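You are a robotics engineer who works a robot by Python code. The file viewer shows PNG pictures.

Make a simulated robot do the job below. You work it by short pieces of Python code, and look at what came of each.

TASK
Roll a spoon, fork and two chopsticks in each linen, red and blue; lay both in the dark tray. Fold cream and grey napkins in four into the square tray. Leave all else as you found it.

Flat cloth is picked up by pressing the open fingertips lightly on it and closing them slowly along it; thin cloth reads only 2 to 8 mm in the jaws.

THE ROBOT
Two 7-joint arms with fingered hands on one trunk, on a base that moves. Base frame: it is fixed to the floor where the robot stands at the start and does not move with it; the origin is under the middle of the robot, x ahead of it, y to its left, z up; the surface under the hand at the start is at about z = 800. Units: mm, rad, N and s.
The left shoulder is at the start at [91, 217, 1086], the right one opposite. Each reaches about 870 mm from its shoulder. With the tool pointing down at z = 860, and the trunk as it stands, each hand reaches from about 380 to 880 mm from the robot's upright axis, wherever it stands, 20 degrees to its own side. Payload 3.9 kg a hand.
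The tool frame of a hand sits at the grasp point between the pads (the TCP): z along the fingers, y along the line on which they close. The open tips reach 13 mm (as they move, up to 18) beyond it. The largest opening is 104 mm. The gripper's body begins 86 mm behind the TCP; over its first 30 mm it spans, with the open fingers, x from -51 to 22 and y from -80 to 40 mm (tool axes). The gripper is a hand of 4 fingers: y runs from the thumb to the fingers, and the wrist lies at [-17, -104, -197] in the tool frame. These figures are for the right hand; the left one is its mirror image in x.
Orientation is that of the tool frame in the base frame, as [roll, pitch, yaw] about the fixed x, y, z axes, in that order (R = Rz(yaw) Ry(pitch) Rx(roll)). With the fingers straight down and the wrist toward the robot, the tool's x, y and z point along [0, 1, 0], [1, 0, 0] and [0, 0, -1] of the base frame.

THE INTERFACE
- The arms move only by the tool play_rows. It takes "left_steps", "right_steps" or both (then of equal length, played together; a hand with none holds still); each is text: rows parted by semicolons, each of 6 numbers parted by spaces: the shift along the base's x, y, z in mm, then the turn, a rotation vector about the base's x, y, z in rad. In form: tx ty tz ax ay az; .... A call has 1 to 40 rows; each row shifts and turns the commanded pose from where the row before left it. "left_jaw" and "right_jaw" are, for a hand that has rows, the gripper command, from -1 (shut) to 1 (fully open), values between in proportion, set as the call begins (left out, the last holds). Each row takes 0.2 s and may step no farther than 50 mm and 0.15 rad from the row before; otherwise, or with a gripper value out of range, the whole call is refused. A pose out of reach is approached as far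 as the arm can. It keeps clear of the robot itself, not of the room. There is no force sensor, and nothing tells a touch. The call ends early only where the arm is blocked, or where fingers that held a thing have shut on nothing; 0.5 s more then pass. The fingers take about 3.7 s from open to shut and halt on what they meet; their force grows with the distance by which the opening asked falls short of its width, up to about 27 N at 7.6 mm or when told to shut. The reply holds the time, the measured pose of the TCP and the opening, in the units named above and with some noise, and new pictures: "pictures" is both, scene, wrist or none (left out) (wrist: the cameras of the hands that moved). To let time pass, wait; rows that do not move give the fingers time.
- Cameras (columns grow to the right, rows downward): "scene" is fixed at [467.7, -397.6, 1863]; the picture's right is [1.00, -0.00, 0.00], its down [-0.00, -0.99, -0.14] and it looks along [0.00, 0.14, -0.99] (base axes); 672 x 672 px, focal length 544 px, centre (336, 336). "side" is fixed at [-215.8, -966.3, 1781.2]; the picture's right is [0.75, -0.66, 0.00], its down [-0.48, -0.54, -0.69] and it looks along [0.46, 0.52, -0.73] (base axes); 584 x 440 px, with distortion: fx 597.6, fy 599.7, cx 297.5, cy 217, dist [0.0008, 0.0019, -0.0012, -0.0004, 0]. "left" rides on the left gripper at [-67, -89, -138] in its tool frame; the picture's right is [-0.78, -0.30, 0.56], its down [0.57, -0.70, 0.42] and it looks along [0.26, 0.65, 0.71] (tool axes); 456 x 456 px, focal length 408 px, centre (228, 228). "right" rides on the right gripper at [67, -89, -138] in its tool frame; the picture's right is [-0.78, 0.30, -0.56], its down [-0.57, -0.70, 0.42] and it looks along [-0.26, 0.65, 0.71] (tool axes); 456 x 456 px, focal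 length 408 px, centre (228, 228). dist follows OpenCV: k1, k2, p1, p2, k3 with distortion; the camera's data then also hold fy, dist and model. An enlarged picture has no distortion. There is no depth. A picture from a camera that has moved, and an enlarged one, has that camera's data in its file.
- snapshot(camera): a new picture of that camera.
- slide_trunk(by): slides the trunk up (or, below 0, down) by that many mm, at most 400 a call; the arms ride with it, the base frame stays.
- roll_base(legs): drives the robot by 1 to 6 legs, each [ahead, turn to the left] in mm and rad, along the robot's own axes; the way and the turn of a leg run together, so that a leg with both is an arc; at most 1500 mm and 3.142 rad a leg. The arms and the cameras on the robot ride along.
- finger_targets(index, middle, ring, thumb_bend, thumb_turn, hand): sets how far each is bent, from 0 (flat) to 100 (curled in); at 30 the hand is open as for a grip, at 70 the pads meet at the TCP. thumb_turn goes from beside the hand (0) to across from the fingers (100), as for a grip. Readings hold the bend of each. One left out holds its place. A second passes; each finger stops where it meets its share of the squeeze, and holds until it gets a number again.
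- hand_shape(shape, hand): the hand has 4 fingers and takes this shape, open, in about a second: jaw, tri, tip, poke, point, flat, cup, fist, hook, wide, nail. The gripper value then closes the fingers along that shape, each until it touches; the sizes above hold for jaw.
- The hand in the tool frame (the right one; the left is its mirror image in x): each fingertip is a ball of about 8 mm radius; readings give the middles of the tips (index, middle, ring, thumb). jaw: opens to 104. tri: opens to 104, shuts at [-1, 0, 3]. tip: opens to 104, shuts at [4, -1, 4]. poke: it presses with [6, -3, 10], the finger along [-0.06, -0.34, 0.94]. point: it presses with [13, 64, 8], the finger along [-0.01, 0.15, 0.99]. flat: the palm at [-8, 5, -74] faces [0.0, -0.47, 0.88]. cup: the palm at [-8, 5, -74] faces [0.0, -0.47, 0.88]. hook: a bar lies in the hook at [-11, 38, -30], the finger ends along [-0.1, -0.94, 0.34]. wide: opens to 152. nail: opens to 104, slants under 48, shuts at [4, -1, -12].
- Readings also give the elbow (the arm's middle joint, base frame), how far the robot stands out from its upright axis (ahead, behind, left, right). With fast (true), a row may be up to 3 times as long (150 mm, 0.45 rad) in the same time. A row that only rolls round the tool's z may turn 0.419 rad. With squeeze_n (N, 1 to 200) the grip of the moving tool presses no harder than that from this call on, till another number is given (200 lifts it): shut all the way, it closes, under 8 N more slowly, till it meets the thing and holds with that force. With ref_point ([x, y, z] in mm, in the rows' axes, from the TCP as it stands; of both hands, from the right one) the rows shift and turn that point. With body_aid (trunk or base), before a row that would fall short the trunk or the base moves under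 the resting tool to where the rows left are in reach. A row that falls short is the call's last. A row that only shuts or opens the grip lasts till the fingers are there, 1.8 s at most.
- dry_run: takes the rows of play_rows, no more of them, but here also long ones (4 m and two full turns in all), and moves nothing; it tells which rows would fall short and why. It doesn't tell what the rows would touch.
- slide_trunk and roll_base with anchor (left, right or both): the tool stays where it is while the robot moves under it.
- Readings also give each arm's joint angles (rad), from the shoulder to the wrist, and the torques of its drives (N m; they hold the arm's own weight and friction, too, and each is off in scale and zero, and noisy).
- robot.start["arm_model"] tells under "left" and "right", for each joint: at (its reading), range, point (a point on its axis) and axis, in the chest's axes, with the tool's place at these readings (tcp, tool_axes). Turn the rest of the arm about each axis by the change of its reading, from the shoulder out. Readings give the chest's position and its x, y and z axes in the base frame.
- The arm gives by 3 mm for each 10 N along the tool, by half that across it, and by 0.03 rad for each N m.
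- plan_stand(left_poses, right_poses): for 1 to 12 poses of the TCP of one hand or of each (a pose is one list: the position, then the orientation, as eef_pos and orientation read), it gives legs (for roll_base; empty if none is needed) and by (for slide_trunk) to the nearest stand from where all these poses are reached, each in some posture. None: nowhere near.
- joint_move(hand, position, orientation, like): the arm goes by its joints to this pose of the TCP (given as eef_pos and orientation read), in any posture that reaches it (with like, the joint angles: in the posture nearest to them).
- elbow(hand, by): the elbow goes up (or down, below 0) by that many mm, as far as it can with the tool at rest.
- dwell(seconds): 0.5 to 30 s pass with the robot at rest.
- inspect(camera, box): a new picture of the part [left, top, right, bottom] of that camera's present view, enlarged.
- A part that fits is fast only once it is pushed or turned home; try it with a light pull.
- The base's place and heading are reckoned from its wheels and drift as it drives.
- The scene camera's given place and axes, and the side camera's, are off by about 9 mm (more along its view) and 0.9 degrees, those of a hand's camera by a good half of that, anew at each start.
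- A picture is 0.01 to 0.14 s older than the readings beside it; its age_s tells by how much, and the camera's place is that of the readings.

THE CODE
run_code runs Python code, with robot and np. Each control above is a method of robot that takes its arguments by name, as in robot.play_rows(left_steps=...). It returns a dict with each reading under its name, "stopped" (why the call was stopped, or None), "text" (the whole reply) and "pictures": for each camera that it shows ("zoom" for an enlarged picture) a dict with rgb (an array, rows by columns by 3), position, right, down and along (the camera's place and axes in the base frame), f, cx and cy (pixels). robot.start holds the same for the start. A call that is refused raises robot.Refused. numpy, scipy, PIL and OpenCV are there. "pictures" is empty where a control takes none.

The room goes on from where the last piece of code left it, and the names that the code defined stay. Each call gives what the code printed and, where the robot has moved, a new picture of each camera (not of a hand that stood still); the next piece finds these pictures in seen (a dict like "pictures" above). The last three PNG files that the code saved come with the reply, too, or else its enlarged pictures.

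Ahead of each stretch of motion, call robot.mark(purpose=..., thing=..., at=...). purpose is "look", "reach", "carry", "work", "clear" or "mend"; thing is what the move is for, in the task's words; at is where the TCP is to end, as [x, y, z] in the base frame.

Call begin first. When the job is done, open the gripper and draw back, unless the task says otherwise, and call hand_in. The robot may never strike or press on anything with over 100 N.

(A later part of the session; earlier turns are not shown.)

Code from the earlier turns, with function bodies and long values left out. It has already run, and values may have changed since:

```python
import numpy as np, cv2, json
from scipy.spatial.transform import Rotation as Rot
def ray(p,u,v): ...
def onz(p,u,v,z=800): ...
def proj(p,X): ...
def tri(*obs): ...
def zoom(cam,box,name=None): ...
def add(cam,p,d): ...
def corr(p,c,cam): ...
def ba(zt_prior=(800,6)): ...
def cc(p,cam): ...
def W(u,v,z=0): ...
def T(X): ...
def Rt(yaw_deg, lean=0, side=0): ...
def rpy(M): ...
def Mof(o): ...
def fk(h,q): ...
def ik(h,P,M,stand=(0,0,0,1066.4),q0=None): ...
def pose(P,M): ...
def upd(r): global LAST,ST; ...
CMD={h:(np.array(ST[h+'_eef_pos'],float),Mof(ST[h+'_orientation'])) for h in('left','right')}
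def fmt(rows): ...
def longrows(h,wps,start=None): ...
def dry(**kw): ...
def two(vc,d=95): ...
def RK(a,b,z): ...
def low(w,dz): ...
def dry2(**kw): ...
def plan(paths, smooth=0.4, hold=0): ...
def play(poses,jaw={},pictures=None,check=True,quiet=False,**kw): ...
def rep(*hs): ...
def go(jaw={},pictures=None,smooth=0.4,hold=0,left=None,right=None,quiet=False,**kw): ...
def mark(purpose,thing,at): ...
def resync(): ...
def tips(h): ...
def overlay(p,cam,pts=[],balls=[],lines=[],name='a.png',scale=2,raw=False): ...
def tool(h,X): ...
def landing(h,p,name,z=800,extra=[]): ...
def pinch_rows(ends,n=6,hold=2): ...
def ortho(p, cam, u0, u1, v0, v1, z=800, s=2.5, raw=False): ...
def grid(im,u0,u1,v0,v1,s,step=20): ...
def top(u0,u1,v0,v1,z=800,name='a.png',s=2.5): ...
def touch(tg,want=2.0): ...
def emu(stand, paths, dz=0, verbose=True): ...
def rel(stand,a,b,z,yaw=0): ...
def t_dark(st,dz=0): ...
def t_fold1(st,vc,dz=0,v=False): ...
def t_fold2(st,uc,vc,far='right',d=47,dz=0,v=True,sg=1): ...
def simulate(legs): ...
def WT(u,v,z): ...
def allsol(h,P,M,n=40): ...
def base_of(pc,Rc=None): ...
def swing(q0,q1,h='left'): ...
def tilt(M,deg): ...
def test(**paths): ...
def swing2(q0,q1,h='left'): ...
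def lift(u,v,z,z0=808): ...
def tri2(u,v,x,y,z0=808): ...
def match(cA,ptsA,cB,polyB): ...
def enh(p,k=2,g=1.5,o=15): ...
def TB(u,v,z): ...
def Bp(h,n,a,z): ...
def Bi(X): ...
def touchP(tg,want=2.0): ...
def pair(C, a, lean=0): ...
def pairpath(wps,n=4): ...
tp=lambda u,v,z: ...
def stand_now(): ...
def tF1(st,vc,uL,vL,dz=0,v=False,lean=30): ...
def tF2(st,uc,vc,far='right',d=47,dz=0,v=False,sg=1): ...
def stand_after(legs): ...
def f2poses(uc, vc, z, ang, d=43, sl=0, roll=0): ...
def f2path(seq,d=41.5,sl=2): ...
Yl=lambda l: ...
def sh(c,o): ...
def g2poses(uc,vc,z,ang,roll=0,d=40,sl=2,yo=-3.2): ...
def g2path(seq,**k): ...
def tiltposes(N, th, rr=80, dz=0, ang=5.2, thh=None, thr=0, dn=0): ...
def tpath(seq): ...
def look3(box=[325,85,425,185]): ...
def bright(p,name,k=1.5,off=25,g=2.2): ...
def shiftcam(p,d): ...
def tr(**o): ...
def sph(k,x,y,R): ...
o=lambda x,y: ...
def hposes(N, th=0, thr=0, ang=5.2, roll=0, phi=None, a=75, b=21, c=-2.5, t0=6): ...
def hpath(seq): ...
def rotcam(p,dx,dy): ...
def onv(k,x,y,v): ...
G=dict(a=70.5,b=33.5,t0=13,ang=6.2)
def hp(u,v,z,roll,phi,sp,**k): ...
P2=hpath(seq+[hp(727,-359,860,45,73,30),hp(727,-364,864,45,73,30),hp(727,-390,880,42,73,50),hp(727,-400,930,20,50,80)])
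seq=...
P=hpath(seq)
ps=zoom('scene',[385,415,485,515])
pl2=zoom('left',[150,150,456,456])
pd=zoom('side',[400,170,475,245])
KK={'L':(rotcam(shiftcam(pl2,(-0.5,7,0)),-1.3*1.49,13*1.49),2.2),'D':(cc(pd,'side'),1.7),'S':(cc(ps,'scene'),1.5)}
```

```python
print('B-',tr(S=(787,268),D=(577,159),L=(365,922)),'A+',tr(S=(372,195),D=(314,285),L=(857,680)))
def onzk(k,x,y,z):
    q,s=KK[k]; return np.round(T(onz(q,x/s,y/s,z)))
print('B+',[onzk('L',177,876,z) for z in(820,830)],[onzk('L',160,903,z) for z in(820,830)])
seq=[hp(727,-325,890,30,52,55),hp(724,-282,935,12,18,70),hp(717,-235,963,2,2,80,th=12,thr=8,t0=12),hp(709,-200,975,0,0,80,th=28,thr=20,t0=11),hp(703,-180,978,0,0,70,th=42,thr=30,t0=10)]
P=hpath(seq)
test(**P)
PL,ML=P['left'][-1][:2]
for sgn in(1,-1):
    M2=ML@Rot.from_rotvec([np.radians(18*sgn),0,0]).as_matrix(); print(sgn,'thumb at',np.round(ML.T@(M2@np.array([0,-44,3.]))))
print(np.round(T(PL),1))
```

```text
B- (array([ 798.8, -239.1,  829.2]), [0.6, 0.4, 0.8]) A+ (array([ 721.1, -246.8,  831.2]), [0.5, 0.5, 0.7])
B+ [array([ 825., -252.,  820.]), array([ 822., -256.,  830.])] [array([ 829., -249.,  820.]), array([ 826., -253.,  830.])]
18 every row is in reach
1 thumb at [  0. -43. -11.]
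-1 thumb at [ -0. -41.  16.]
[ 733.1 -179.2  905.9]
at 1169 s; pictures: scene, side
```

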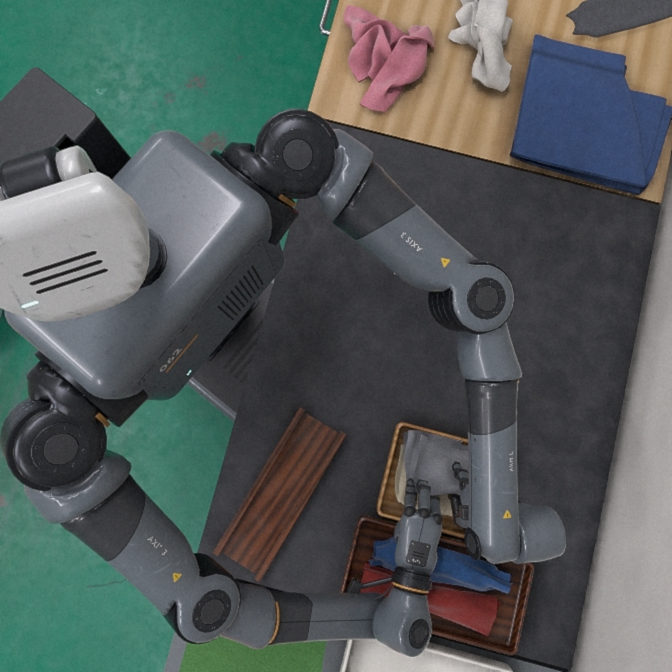

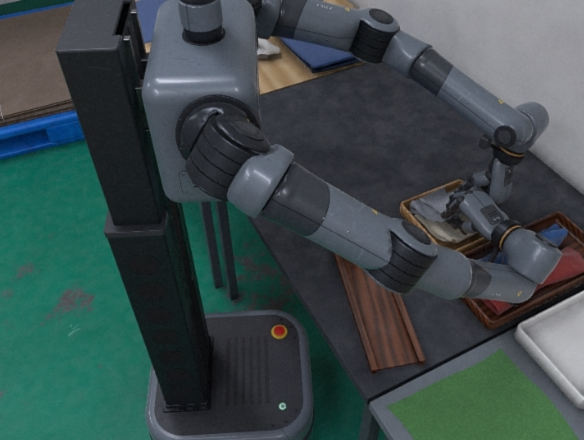

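```python
mark('mend','grey napkin',PL)
r=go(**P)
pd,pl,pr=look3([345,100,455,210])
ps=zoom('scene',[370,320,500,450]); bright(ps,'a.png',1.4)
```

```text
t=1173.5 left uvz [ 733.5 -179.1  905.5] err [ 0.4  0.2 -0.4] rot [-0.2 -0.1 -0. ] w 0.0 bend [70.0, 71.0, 100.0, 70.0, 100.0]
    tips [[-6.8, 3.6, 4.0], [11.5, 3.2, 4.0], [30.0, -4.9, -64.1], [0.8, -13.2, 3.5]] q [0.67, 1.03, -0.82, 1.53, 2.33, -1.33, -0.48] tau [15.23, 7.12, 9.01, 3.14, 0.39, -0.12, 0.06]
t=1173.5 right uvz [ 702.7 -180.6  977.4] err [-0.3 -0.6 -0.6] rot [-0.1  0.1 -0. ] w 0.0 bend [70.0, 71.0, 100.0, 67.0, 100.0]
    tips [[6.0, 0.7, 3.3], [-11.1, 1.5, 4.4], [-29.7, -5.1, -64.2], [-3.0, -14.4, 3.3]] q [1.66, 0.29, -1.88, 1.0, -0.36, 1.33, 1.92] tau [18.79, 5.97, 7.09, -2.97, 1.32, 0.21, 0.13]
at 1174 s; pictures: scene, right, left, side, b.png, c.png, a.png
```

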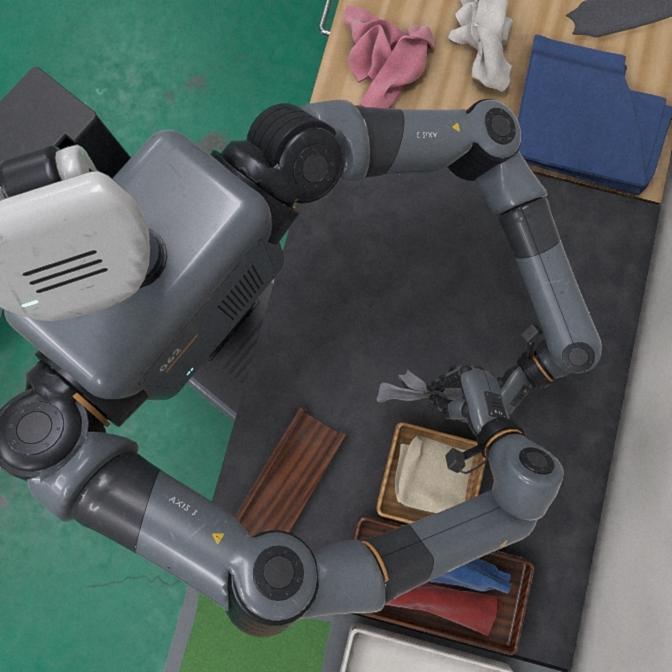

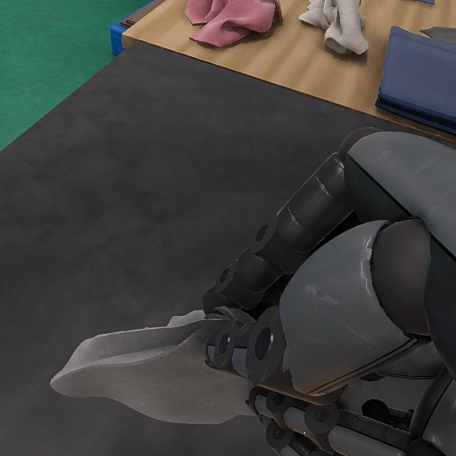

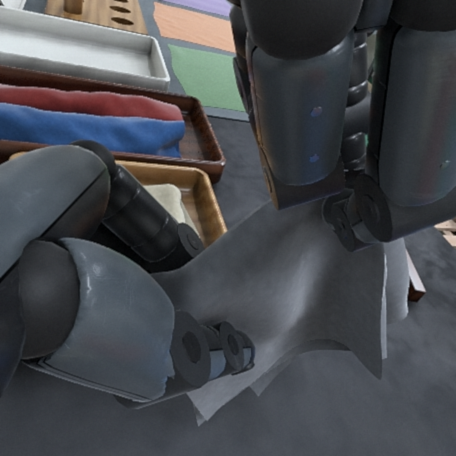

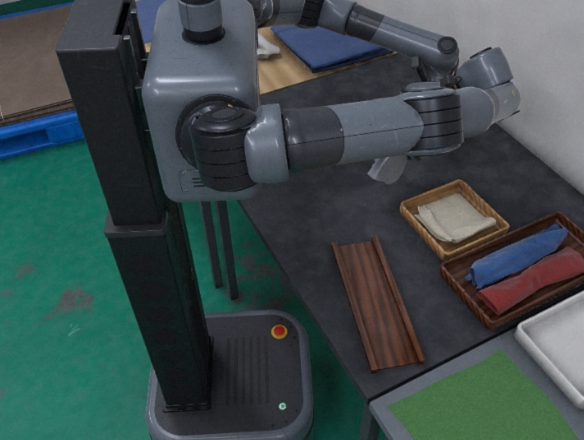

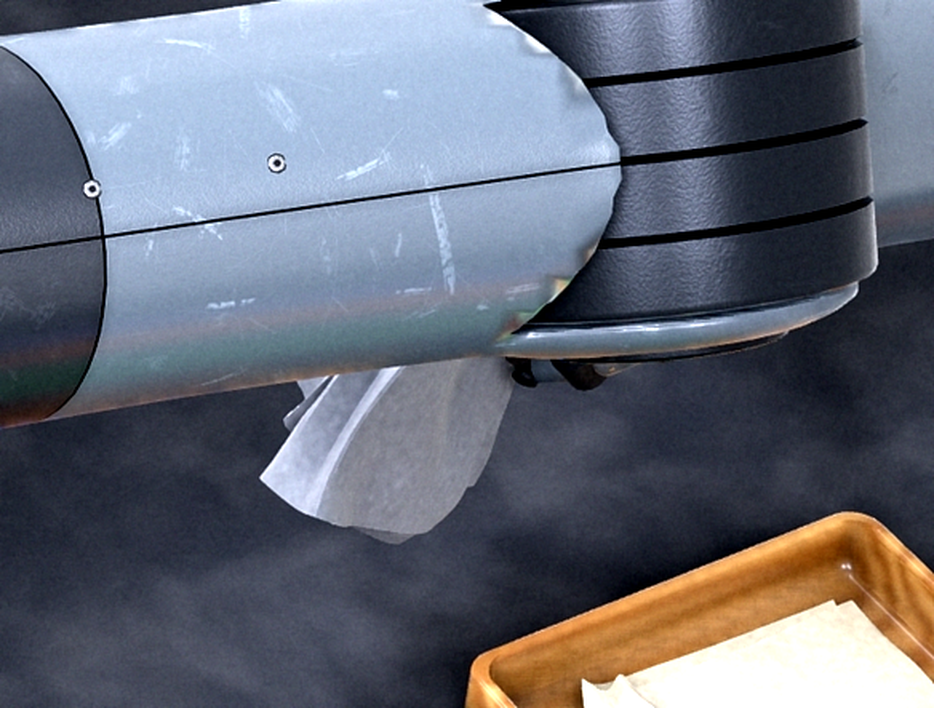

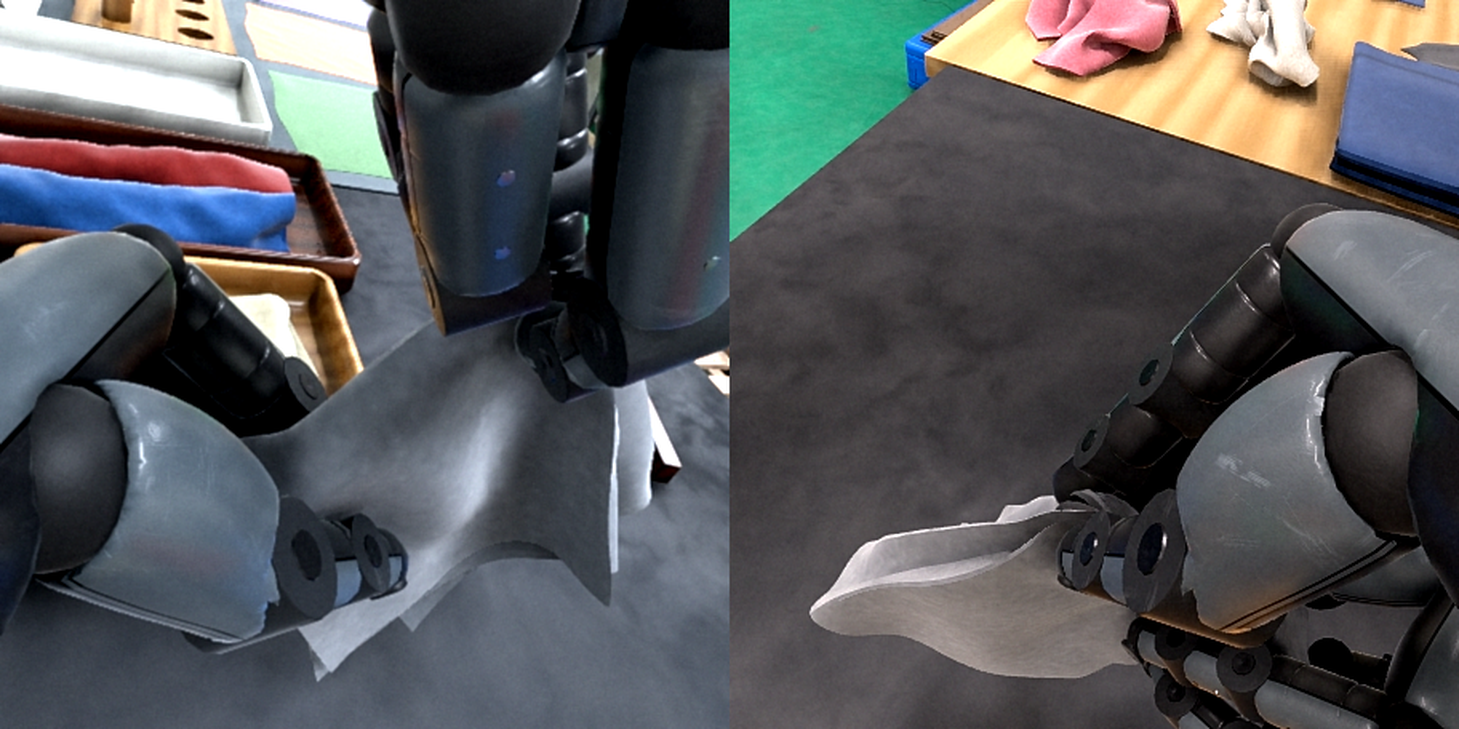

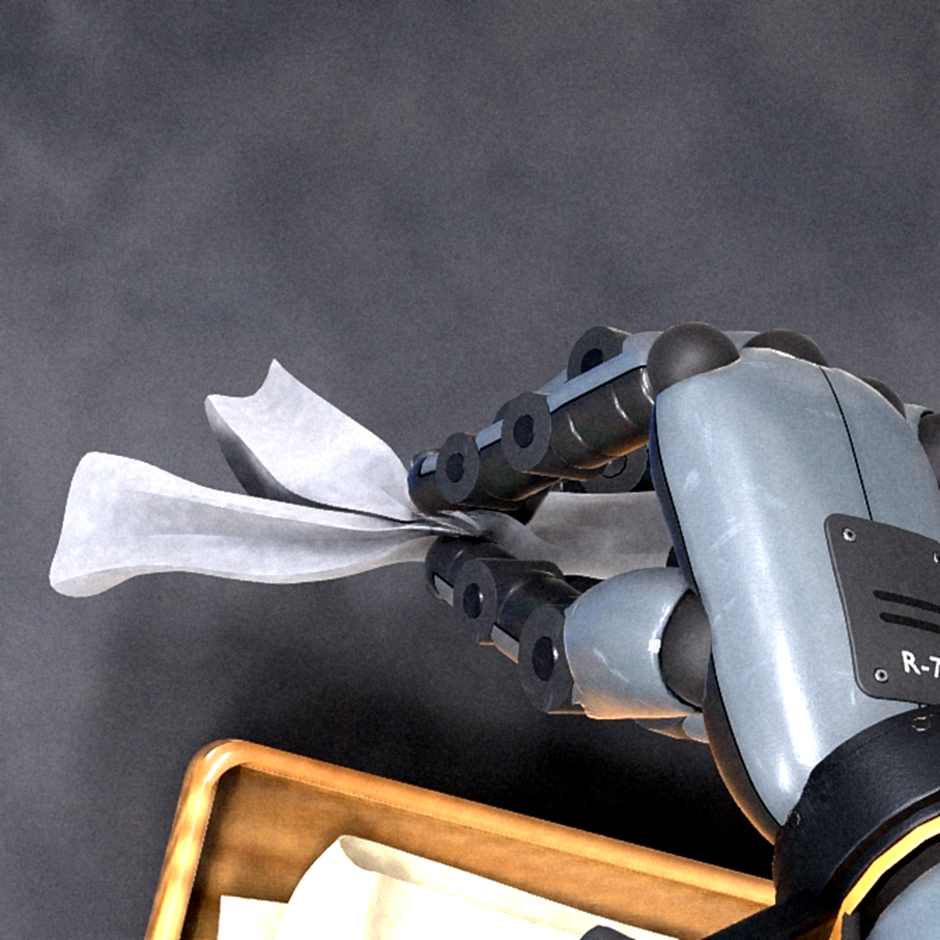

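```python
PL,ML=CMD['left']; M2=ML@Rot.from_rotvec([np.radians(18),0,0]).as_matrix(); P2=PL+ML@np.array([1.5,0,3.])
Lp=[(PL,ML,-1.4),(P2,M2,-1.0)]
if test(left=Lp):
    r=go(left=Lp,jaw={'left':76},hold=1)
    pd,pl,pr=look3([345,100,455,210])
    ps=zoom('scene',[370,320,500,450]); bright(ps,'a.png',1.4)
```

```text
14 every row is in reach
t=1178.4 left uvz [ 732.3 -179.   902.7] err [ 0.8  0.5 -0.3] rot [-0.3  0.  -0.1] w 74.4 bend [41.0, 41.0, 95.0, 42.0, 99.0]
    tips [[-10.8, 45.1, 3.9], [11.5, 46.1, 3.8], [30.2, -6.6, -53.8], [0.0, -46.8, 2.7]] q [0.86, 0.89, -0.96, 1.38, 2.22, -1.57, -0.43] tau [17.55, 5.79, 8.69, 2.4, 0.33, -0.27, -0.06]
at 1179 s; pictures: scene, left, side, b.png, c.png, a.png
```

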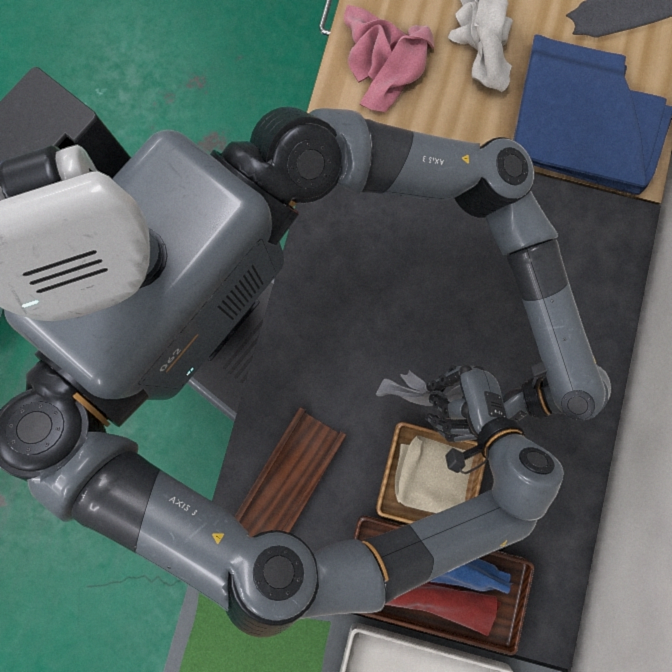

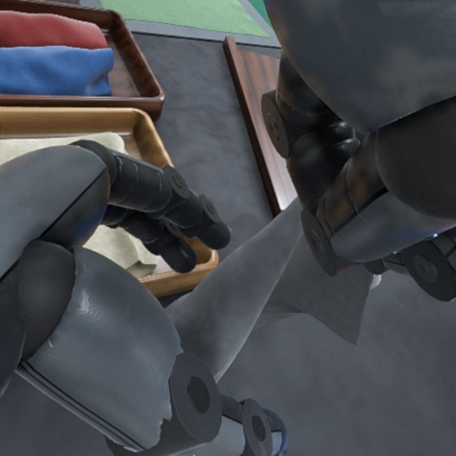

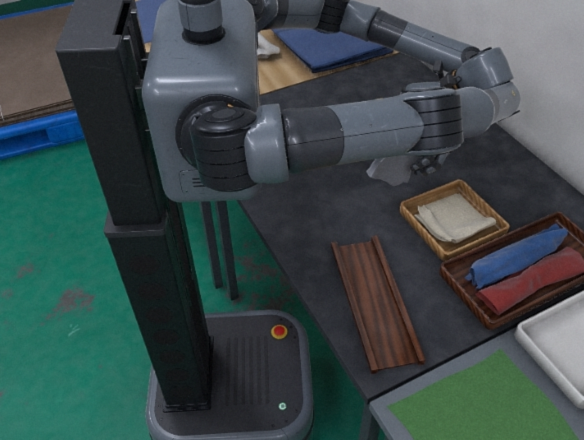

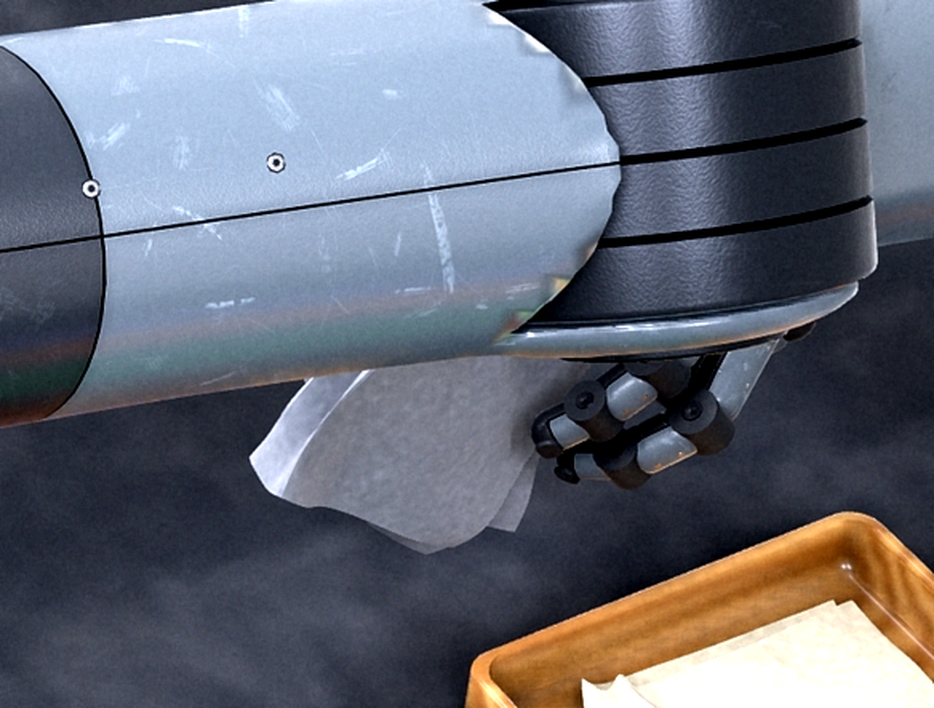

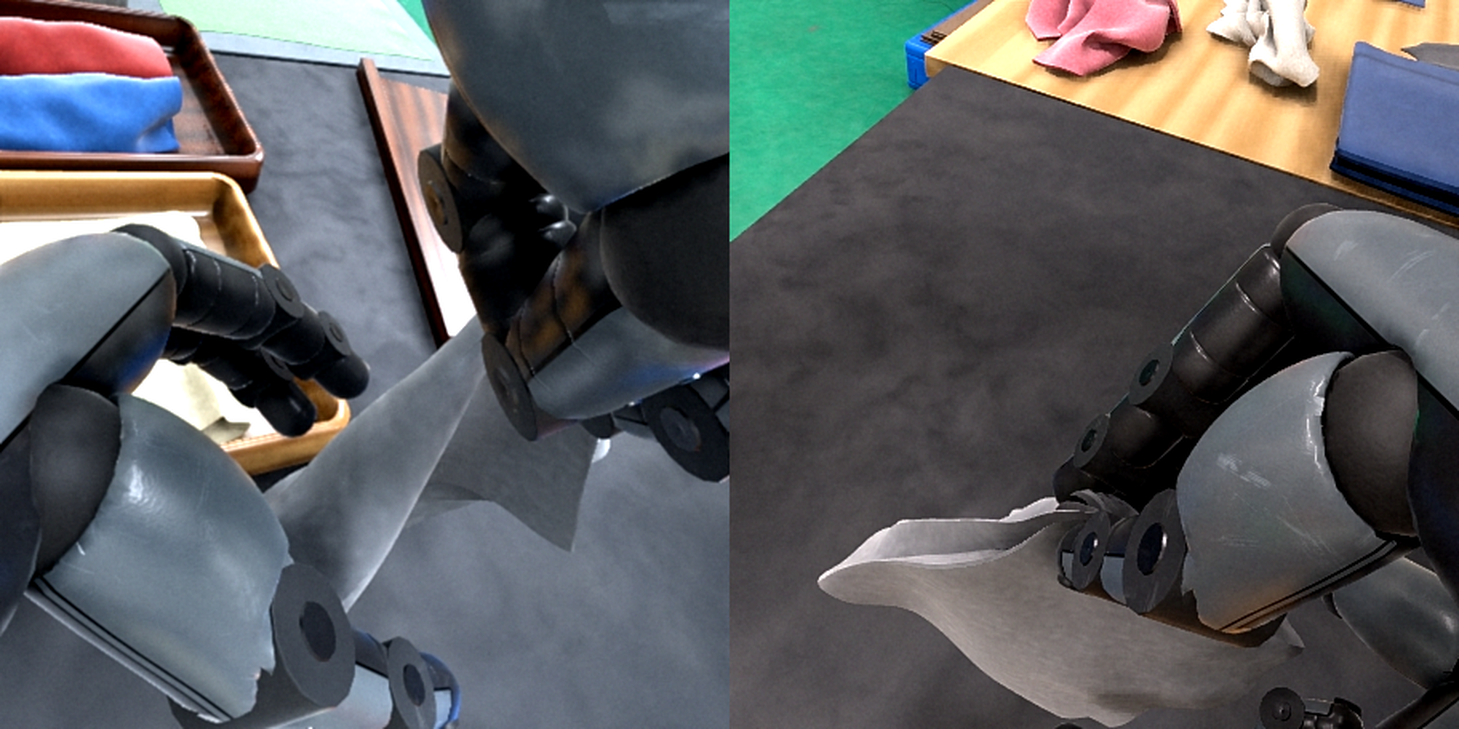

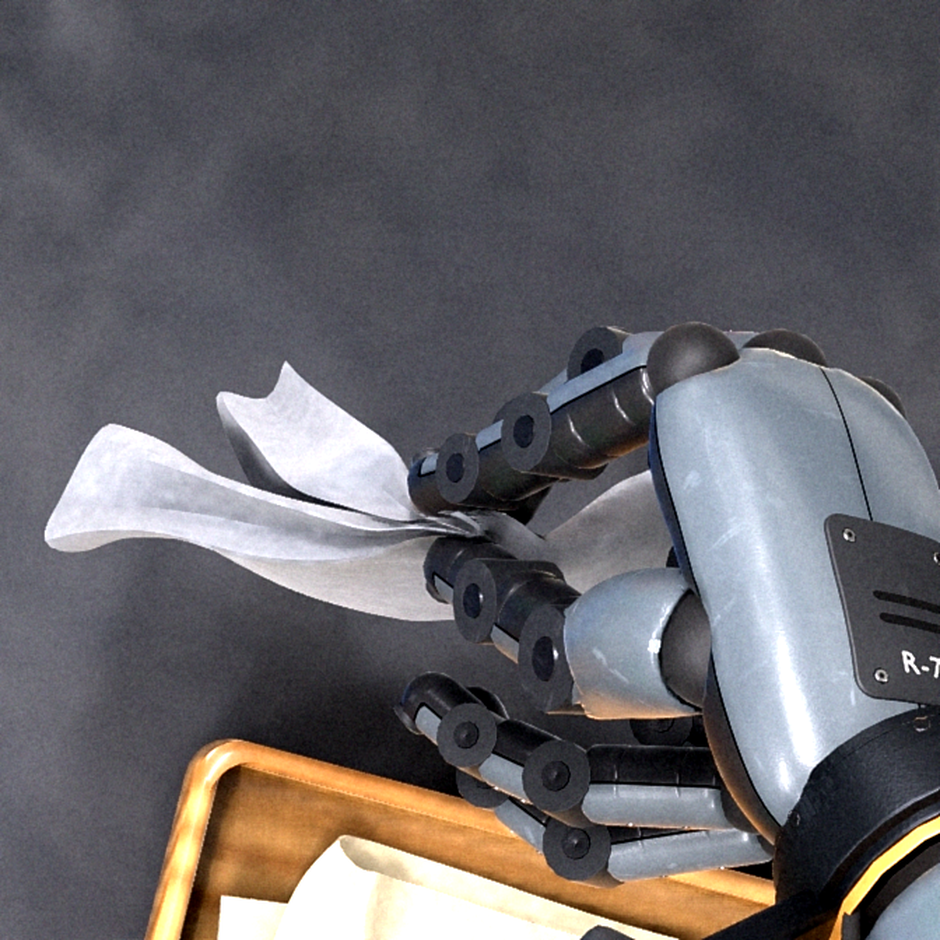

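```python
r=play(pinch_rows({'left':W(0,0)},n=1,hold=9),jaw={'left':0},squeeze_n=18,check=False)
pd,pl,pr=look3([345,100,455,210])
ps=zoom('scene',[370,320,500,450]); bright(ps,'a.png',1.4)
```

```text
t=1184.2 left uvz [ 732.5 -179.1  902.8] err [ 0.9  0.3 -0.2] rot [-0.3 -0.  -0.1] w 0.0 bend [69.0, 71.0, 100.0, 70.0, 100.0]
    tips [[-6.9, 3.3, 4.9], [11.4, 2.1, 4.2], [30.3, -4.4, -64.2], [-0.1, -11.8, 3.9]] q [0.86, 0.89, -0.96, 1.38, 2.22, -1.57, -0.43] tau [17.04, 6.43, 8.83, 2.37, 0.27, -0.22, -0.04]
at 1184 s; pictures: scene, left, side, b.png, c.png, a.png
```

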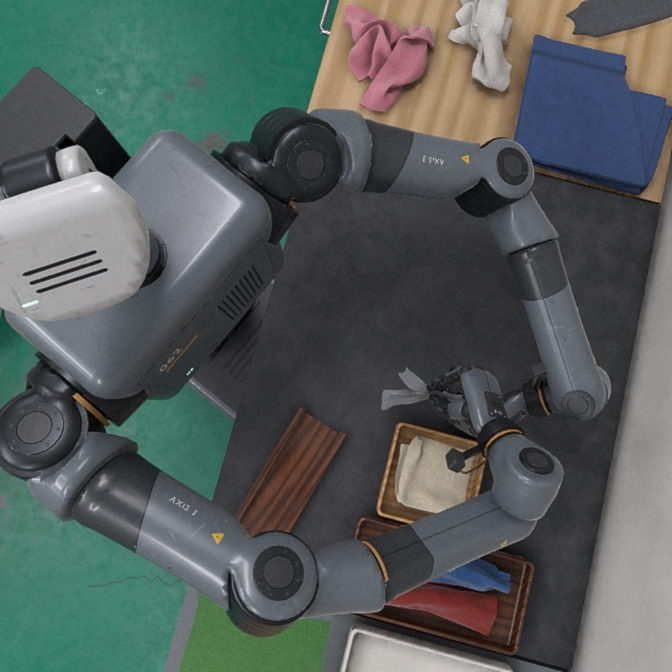

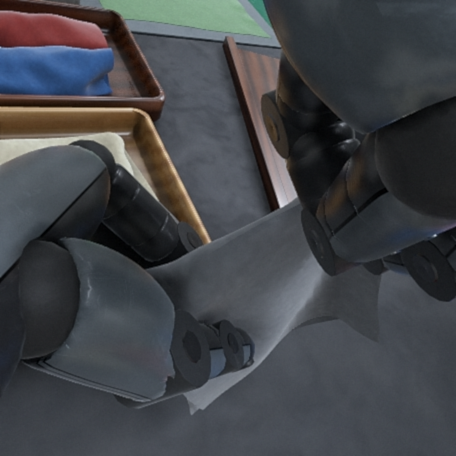

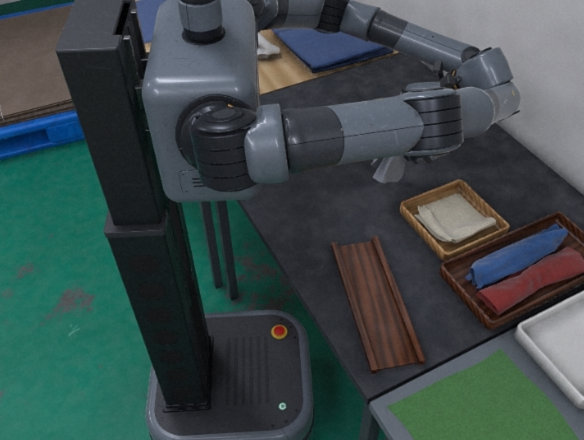

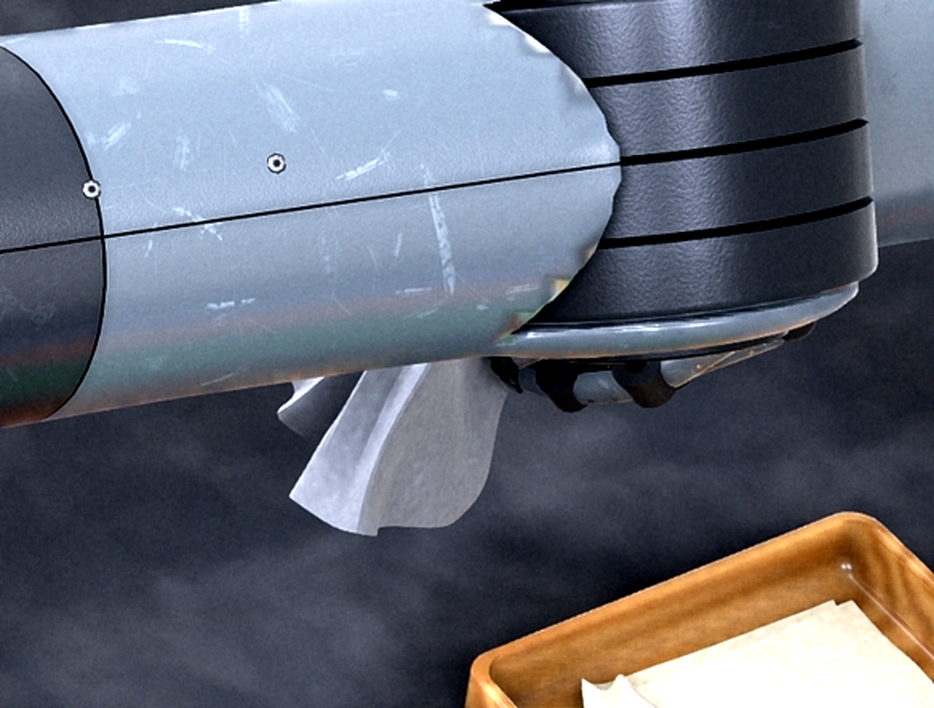

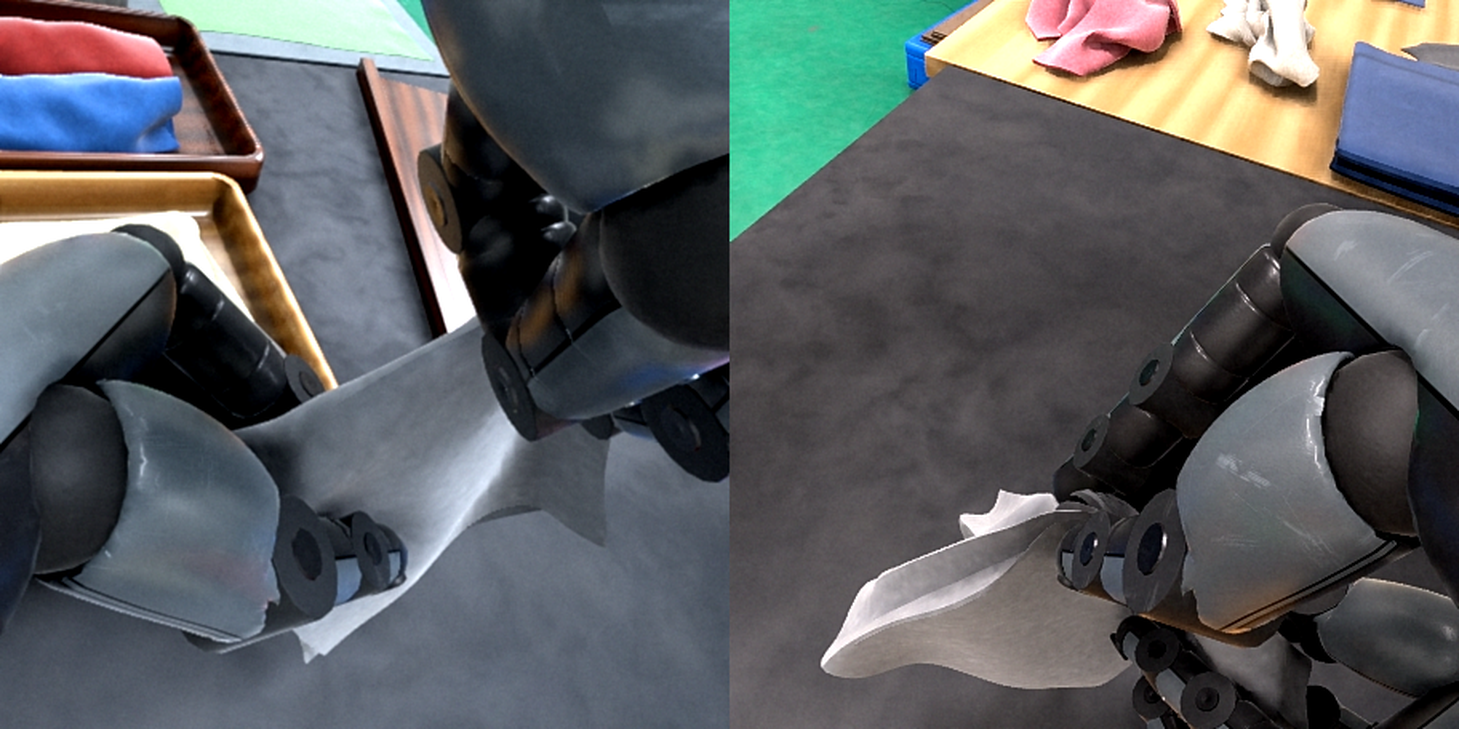

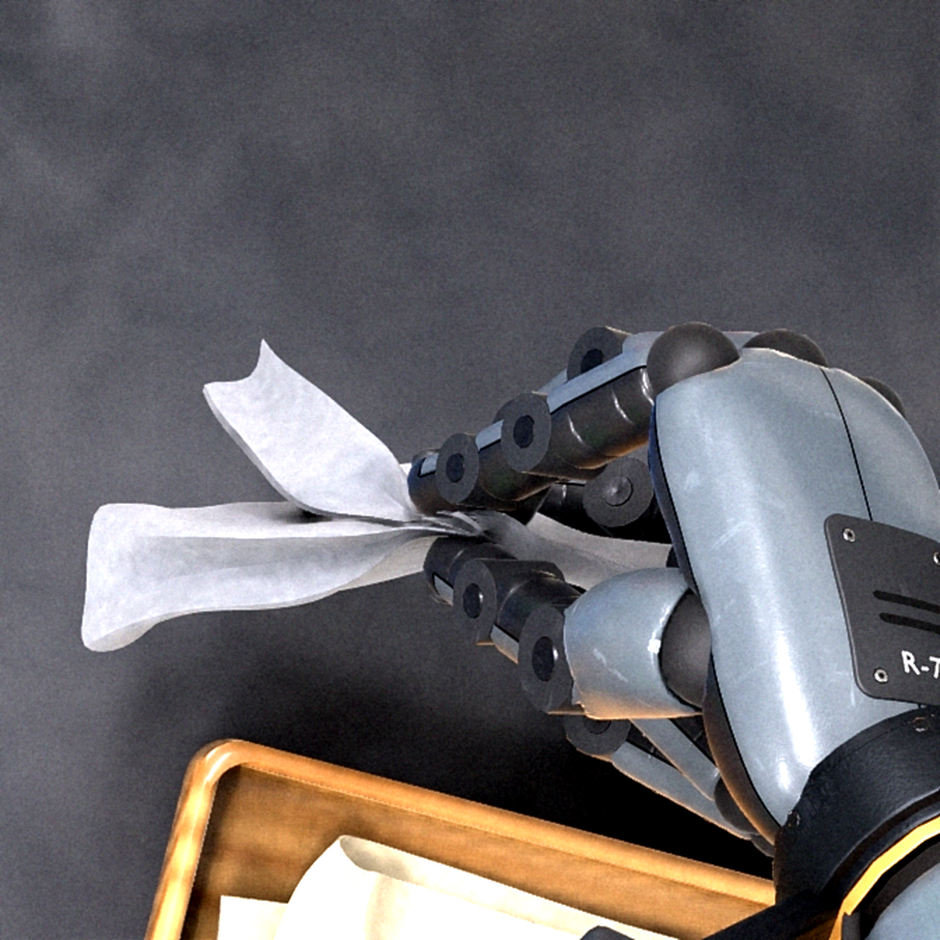

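```python
G=dict(a=71.5,b=34,t0=13,ang=6.2)
seq=[hp(710,-178,955,8,6,70,th=21,thr=15,t0=11.5),hp(718,-186,925,12,12,65),hp(721,-212,912,17,19,55),hp(722,-240,900,20,28,55),hp(722,-268,880,20,42,50),hp(722,-300,863,20,58,45),hp(722,-337,859,30,68,40),hp(722,-357,861,44,73,30)]
P=hpath(seq)
if test(**P):
    mark('carry','grey napkin',W(722,-357,861))
    r=go(**P,squeeze_n=14)
    ps=zoom('scene',[385,415,485,515]); bright(ps,'a.png',1.5,25,2.0)
    pl2=zoom('left',[150,150,456,456]); bright(pl2,'c.png',2.2,25,2.2)
    pd=zoom('side',[400,170,475,245]); bright(pd,'b.png',1.7,25,2.0)
    KK={'L':(rotcam(shiftcam(pl2,(-0.5,7,0)),-1.3*1.49,13*1.49),2.2),'D':(cc(pd,'side'),1.7),'S':(cc(ps,'scene'),1.5)}
```

```text
29 every row is in reach
t=1190.4 left uvz [ 790.6 -317.   848.5] err [ 0.9  0.7 -0.2] rot [-0.1  0.   0.1] w 0.0 bend [68.0, 71.0, 100.0, 70.0, 100.0]
    tips [[-7.3, 4.7, 4.8], [10.8, 3.0, 4.8], [30.3, -4.4, -64.2], [0.0, -11.0, 4.0]] q [1.25, 0.31, -1.29, 0.92, 1.56, -1.52, -0.1] tau [19.97, 4.51, 6.42, 1.59, -1.05, -0.29, -0.04]
t=1190.4 right uvz [ 721.9 -357.2  860.6] err [-0.1 -0.2 -0.4] rot [ 0.2 -0.1 -0. ] w 0.0 bend [70.0, 71.0, 100.0, 67.0, 100.0]
    tips [[6.0, 0.7, 3.3], [-11.1, 1.5, 4.4], [-29.7, -5.1, -64.2], [-3.0, -14.4, 3.3]] q [0.99, 0.53, -1.57, 0.72, -0.15, 1.52, 0.94] tau [17.83, 4.88, 4.96, -0.27, 0.82, 0.65, 0.21]
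at 1192 s; pictures: scene, right, left, side, a.png, c.png, b.png
```

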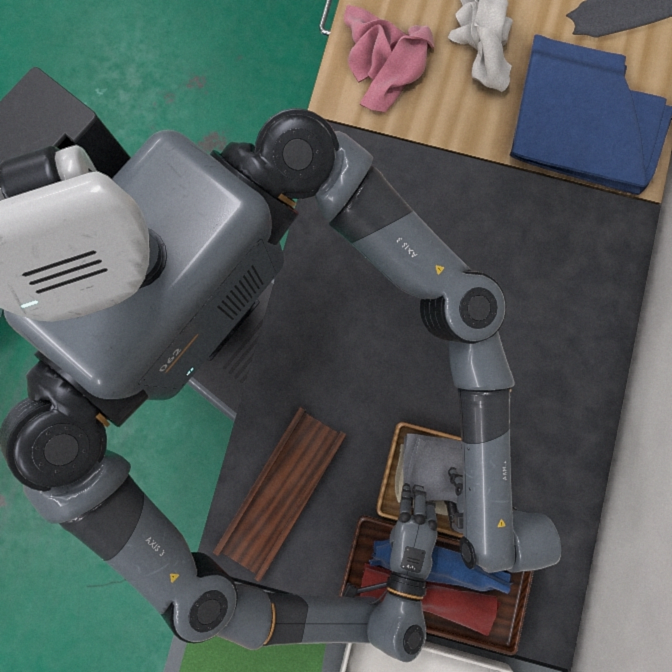

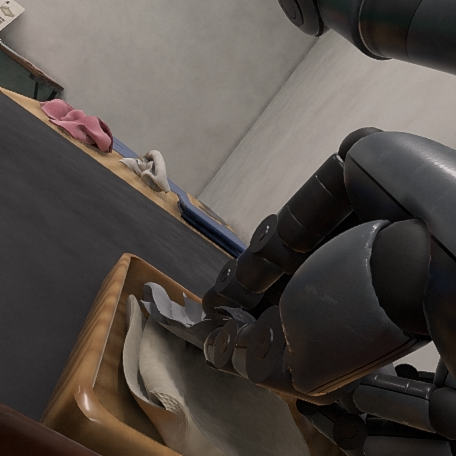

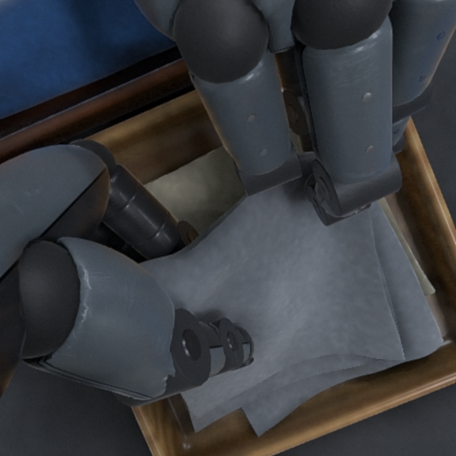

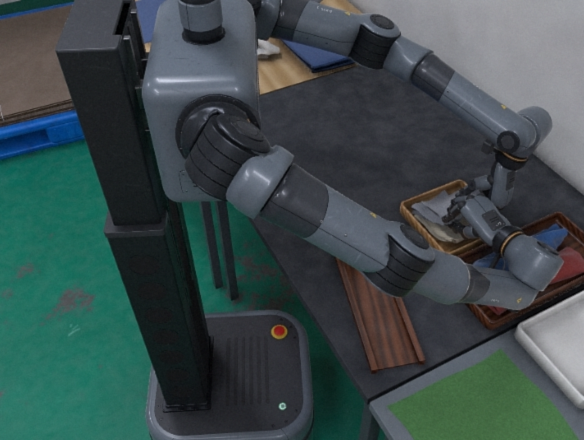

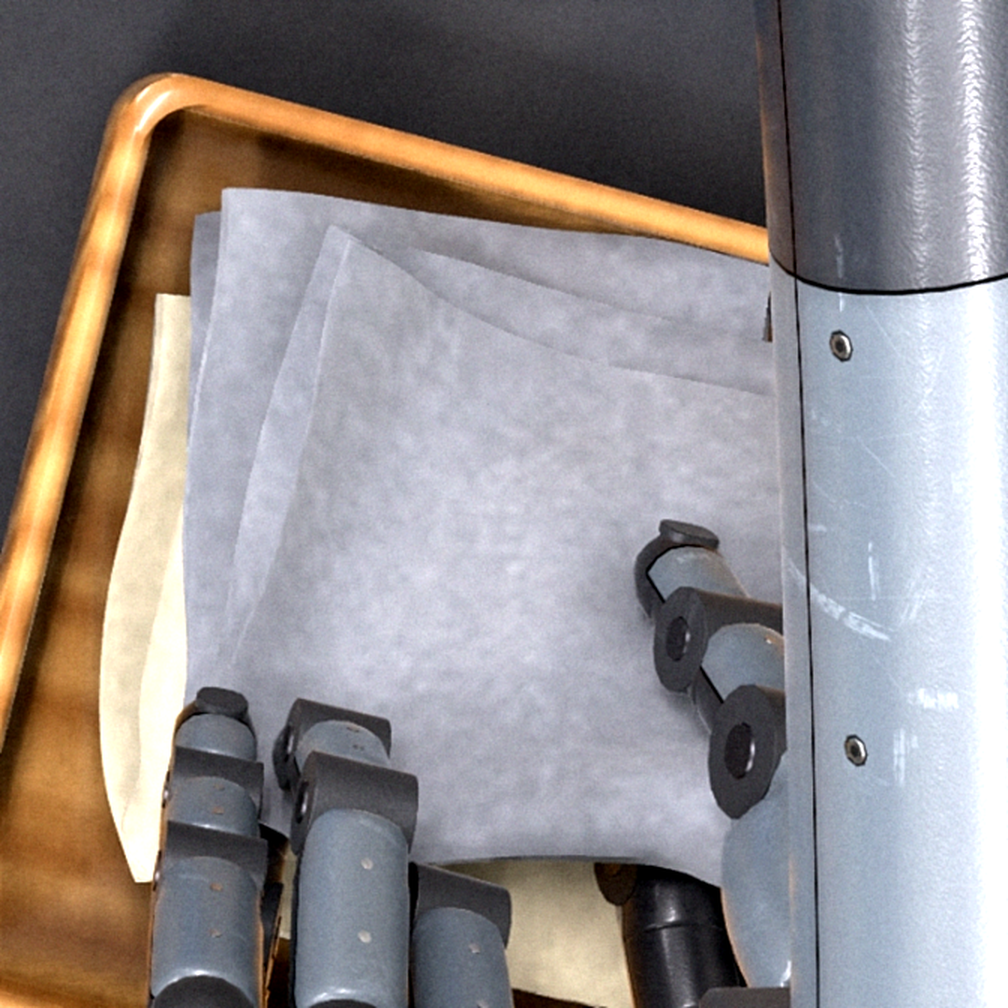

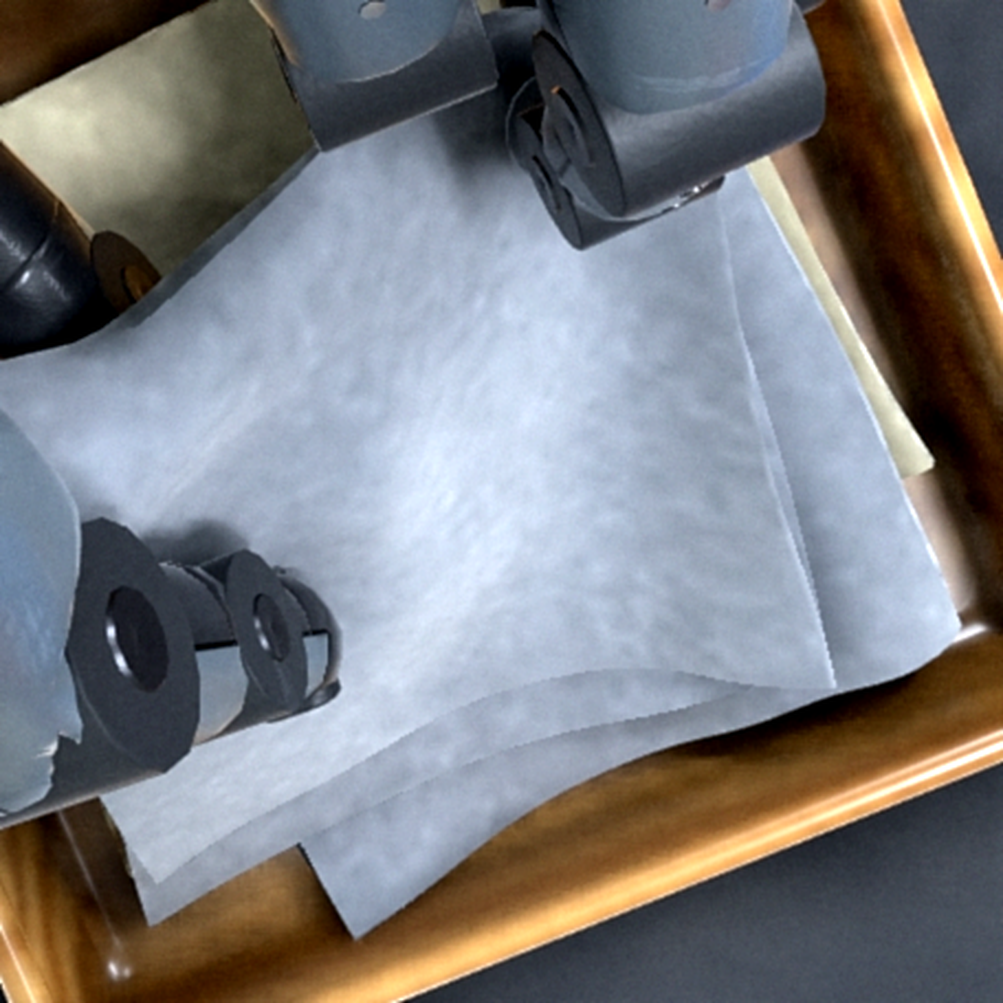

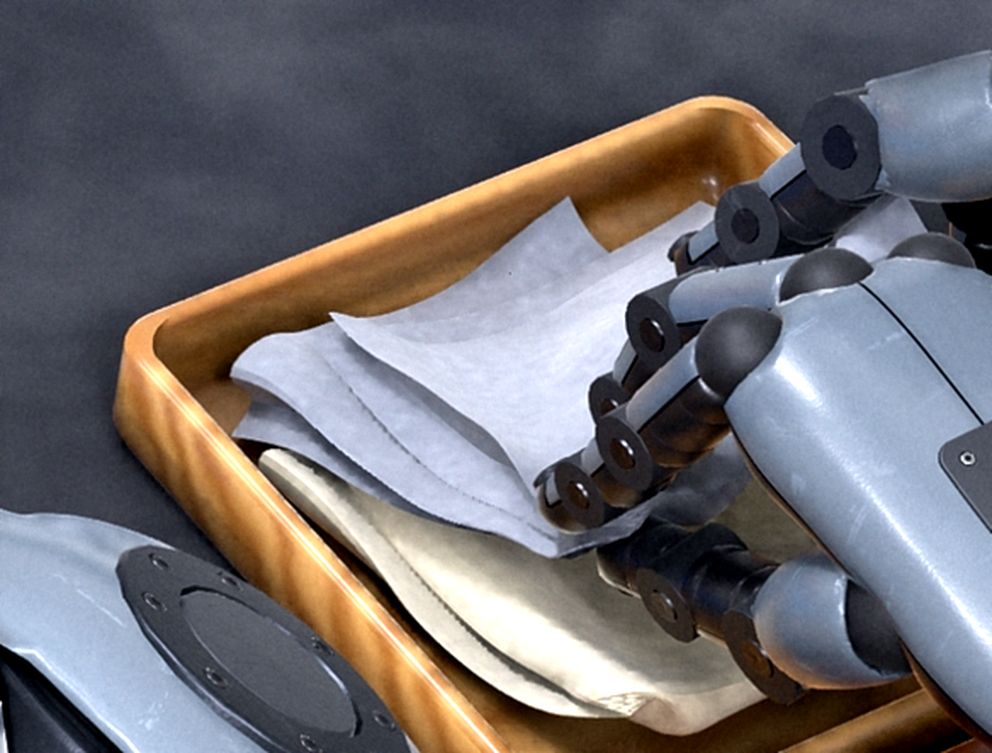

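```python
print('B-',tr(D=(570,197),L=(357,938)),'B+',tr(D=(700,201),L=(150,924)),onzk('L',158,884,822),'A+',tr(S=(350,238),D=(331,314),L=(833,686)),'A-',tr(S=(224,190),D=(232,372)),tr(S=(195,215),D=(232,435)))
q=hposes(N=(723,-364,861),roll=45,phi=73,a=71.5,b=34,t0=13,ang=-0.8)
print({h:np.round(T(q[h][0]),1) for h in q})
P={h:[(*q[h],18)] for h in q}
mark('carry','grey napkin',q['right'][0])
if test(**P):
    r=go(**P)
    ps=zoom('scene',[385,415,485,515]); bright(ps,'a.png',1.5,25,2.0)
    pl2=zoom('left',[150,150,456,456]); bright(pl2,'c.png',2.2,25,2.2)
    pd=zoom('side',[400,170,475,245]); bright(pd,'b.png',1.7,25,2.0)
    KK={'L':(rotcam(shiftcam(pl2,(-0.5,7,0)),-1.3*1.49,13*1.49),2.2),'D':(cc(pd,'side'),1.7),'S':(cc(ps,'scene'),1.5)}
```

```text
B- (array([ 799.3, -238.9,  816.7]), [0.2, 0.2]) B+ (array([ 829.6, -250.1,  811.3]), [1.0, 1.0]) [ 823. -261.  822.] A+ (array([ 719.6, -255.5,  830.3]), [0.4, 0.3, 0.6]) A- (array([ 696.2, -253.7,  820.6]), [0.1, 0.1]) (array([ 694.1, -259.8,  807.1]), [0.0, 0.0])
{'right': array([ 723., -364.,  861.]), 'left': array([ 794.9, -333.2,  848.7])}
7 every row is in reach
t=1194.6 left uvz [ 795.5 -332.3  848.3] err [ 0.6  0.9 -0.4] rot [-0.2 -0.1  0.3] w 0.0 bend [68.0, 71.0, 100.0, 70.0, 100.0]
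    tips [[-7.3, 4.7, 4.8], [10.8, 3.0, 4.8], [30.3, -4.4, -64.2], [0.0, -11.0, 4.0]] q [1.3, 0.14, -1.3, 0.67, 1.55, -1.55, -0.29] tau [20.57, 4.07, 4.85, 1.38, -1.03, -0.42, -0.04]
t=1194.6 right uvz [ 722.7 -364.3  860.4] err [-0.3 -0.3 -0.6] rot [-0.1  0.1  0.3] w 0.0 bend [70.0, 71.0, 100.0, 67.0, 100.0]
    tips [[6.0, 0.7, 3.3], [-11.1, 1.5, 4.4], [-29.7, -5.1, -64.2], [-3.0, -14.4, 3.3]] q [0.94, 0.63, -1.51, 0.87, -0.13, 1.39, 0.95] tau [16.47, 5.87, 6.24, -0.09, 0.84, 0.64, 0.18]
at 1196 s; pictures: scene, right, left, side, a.png, c.png, b.png
```

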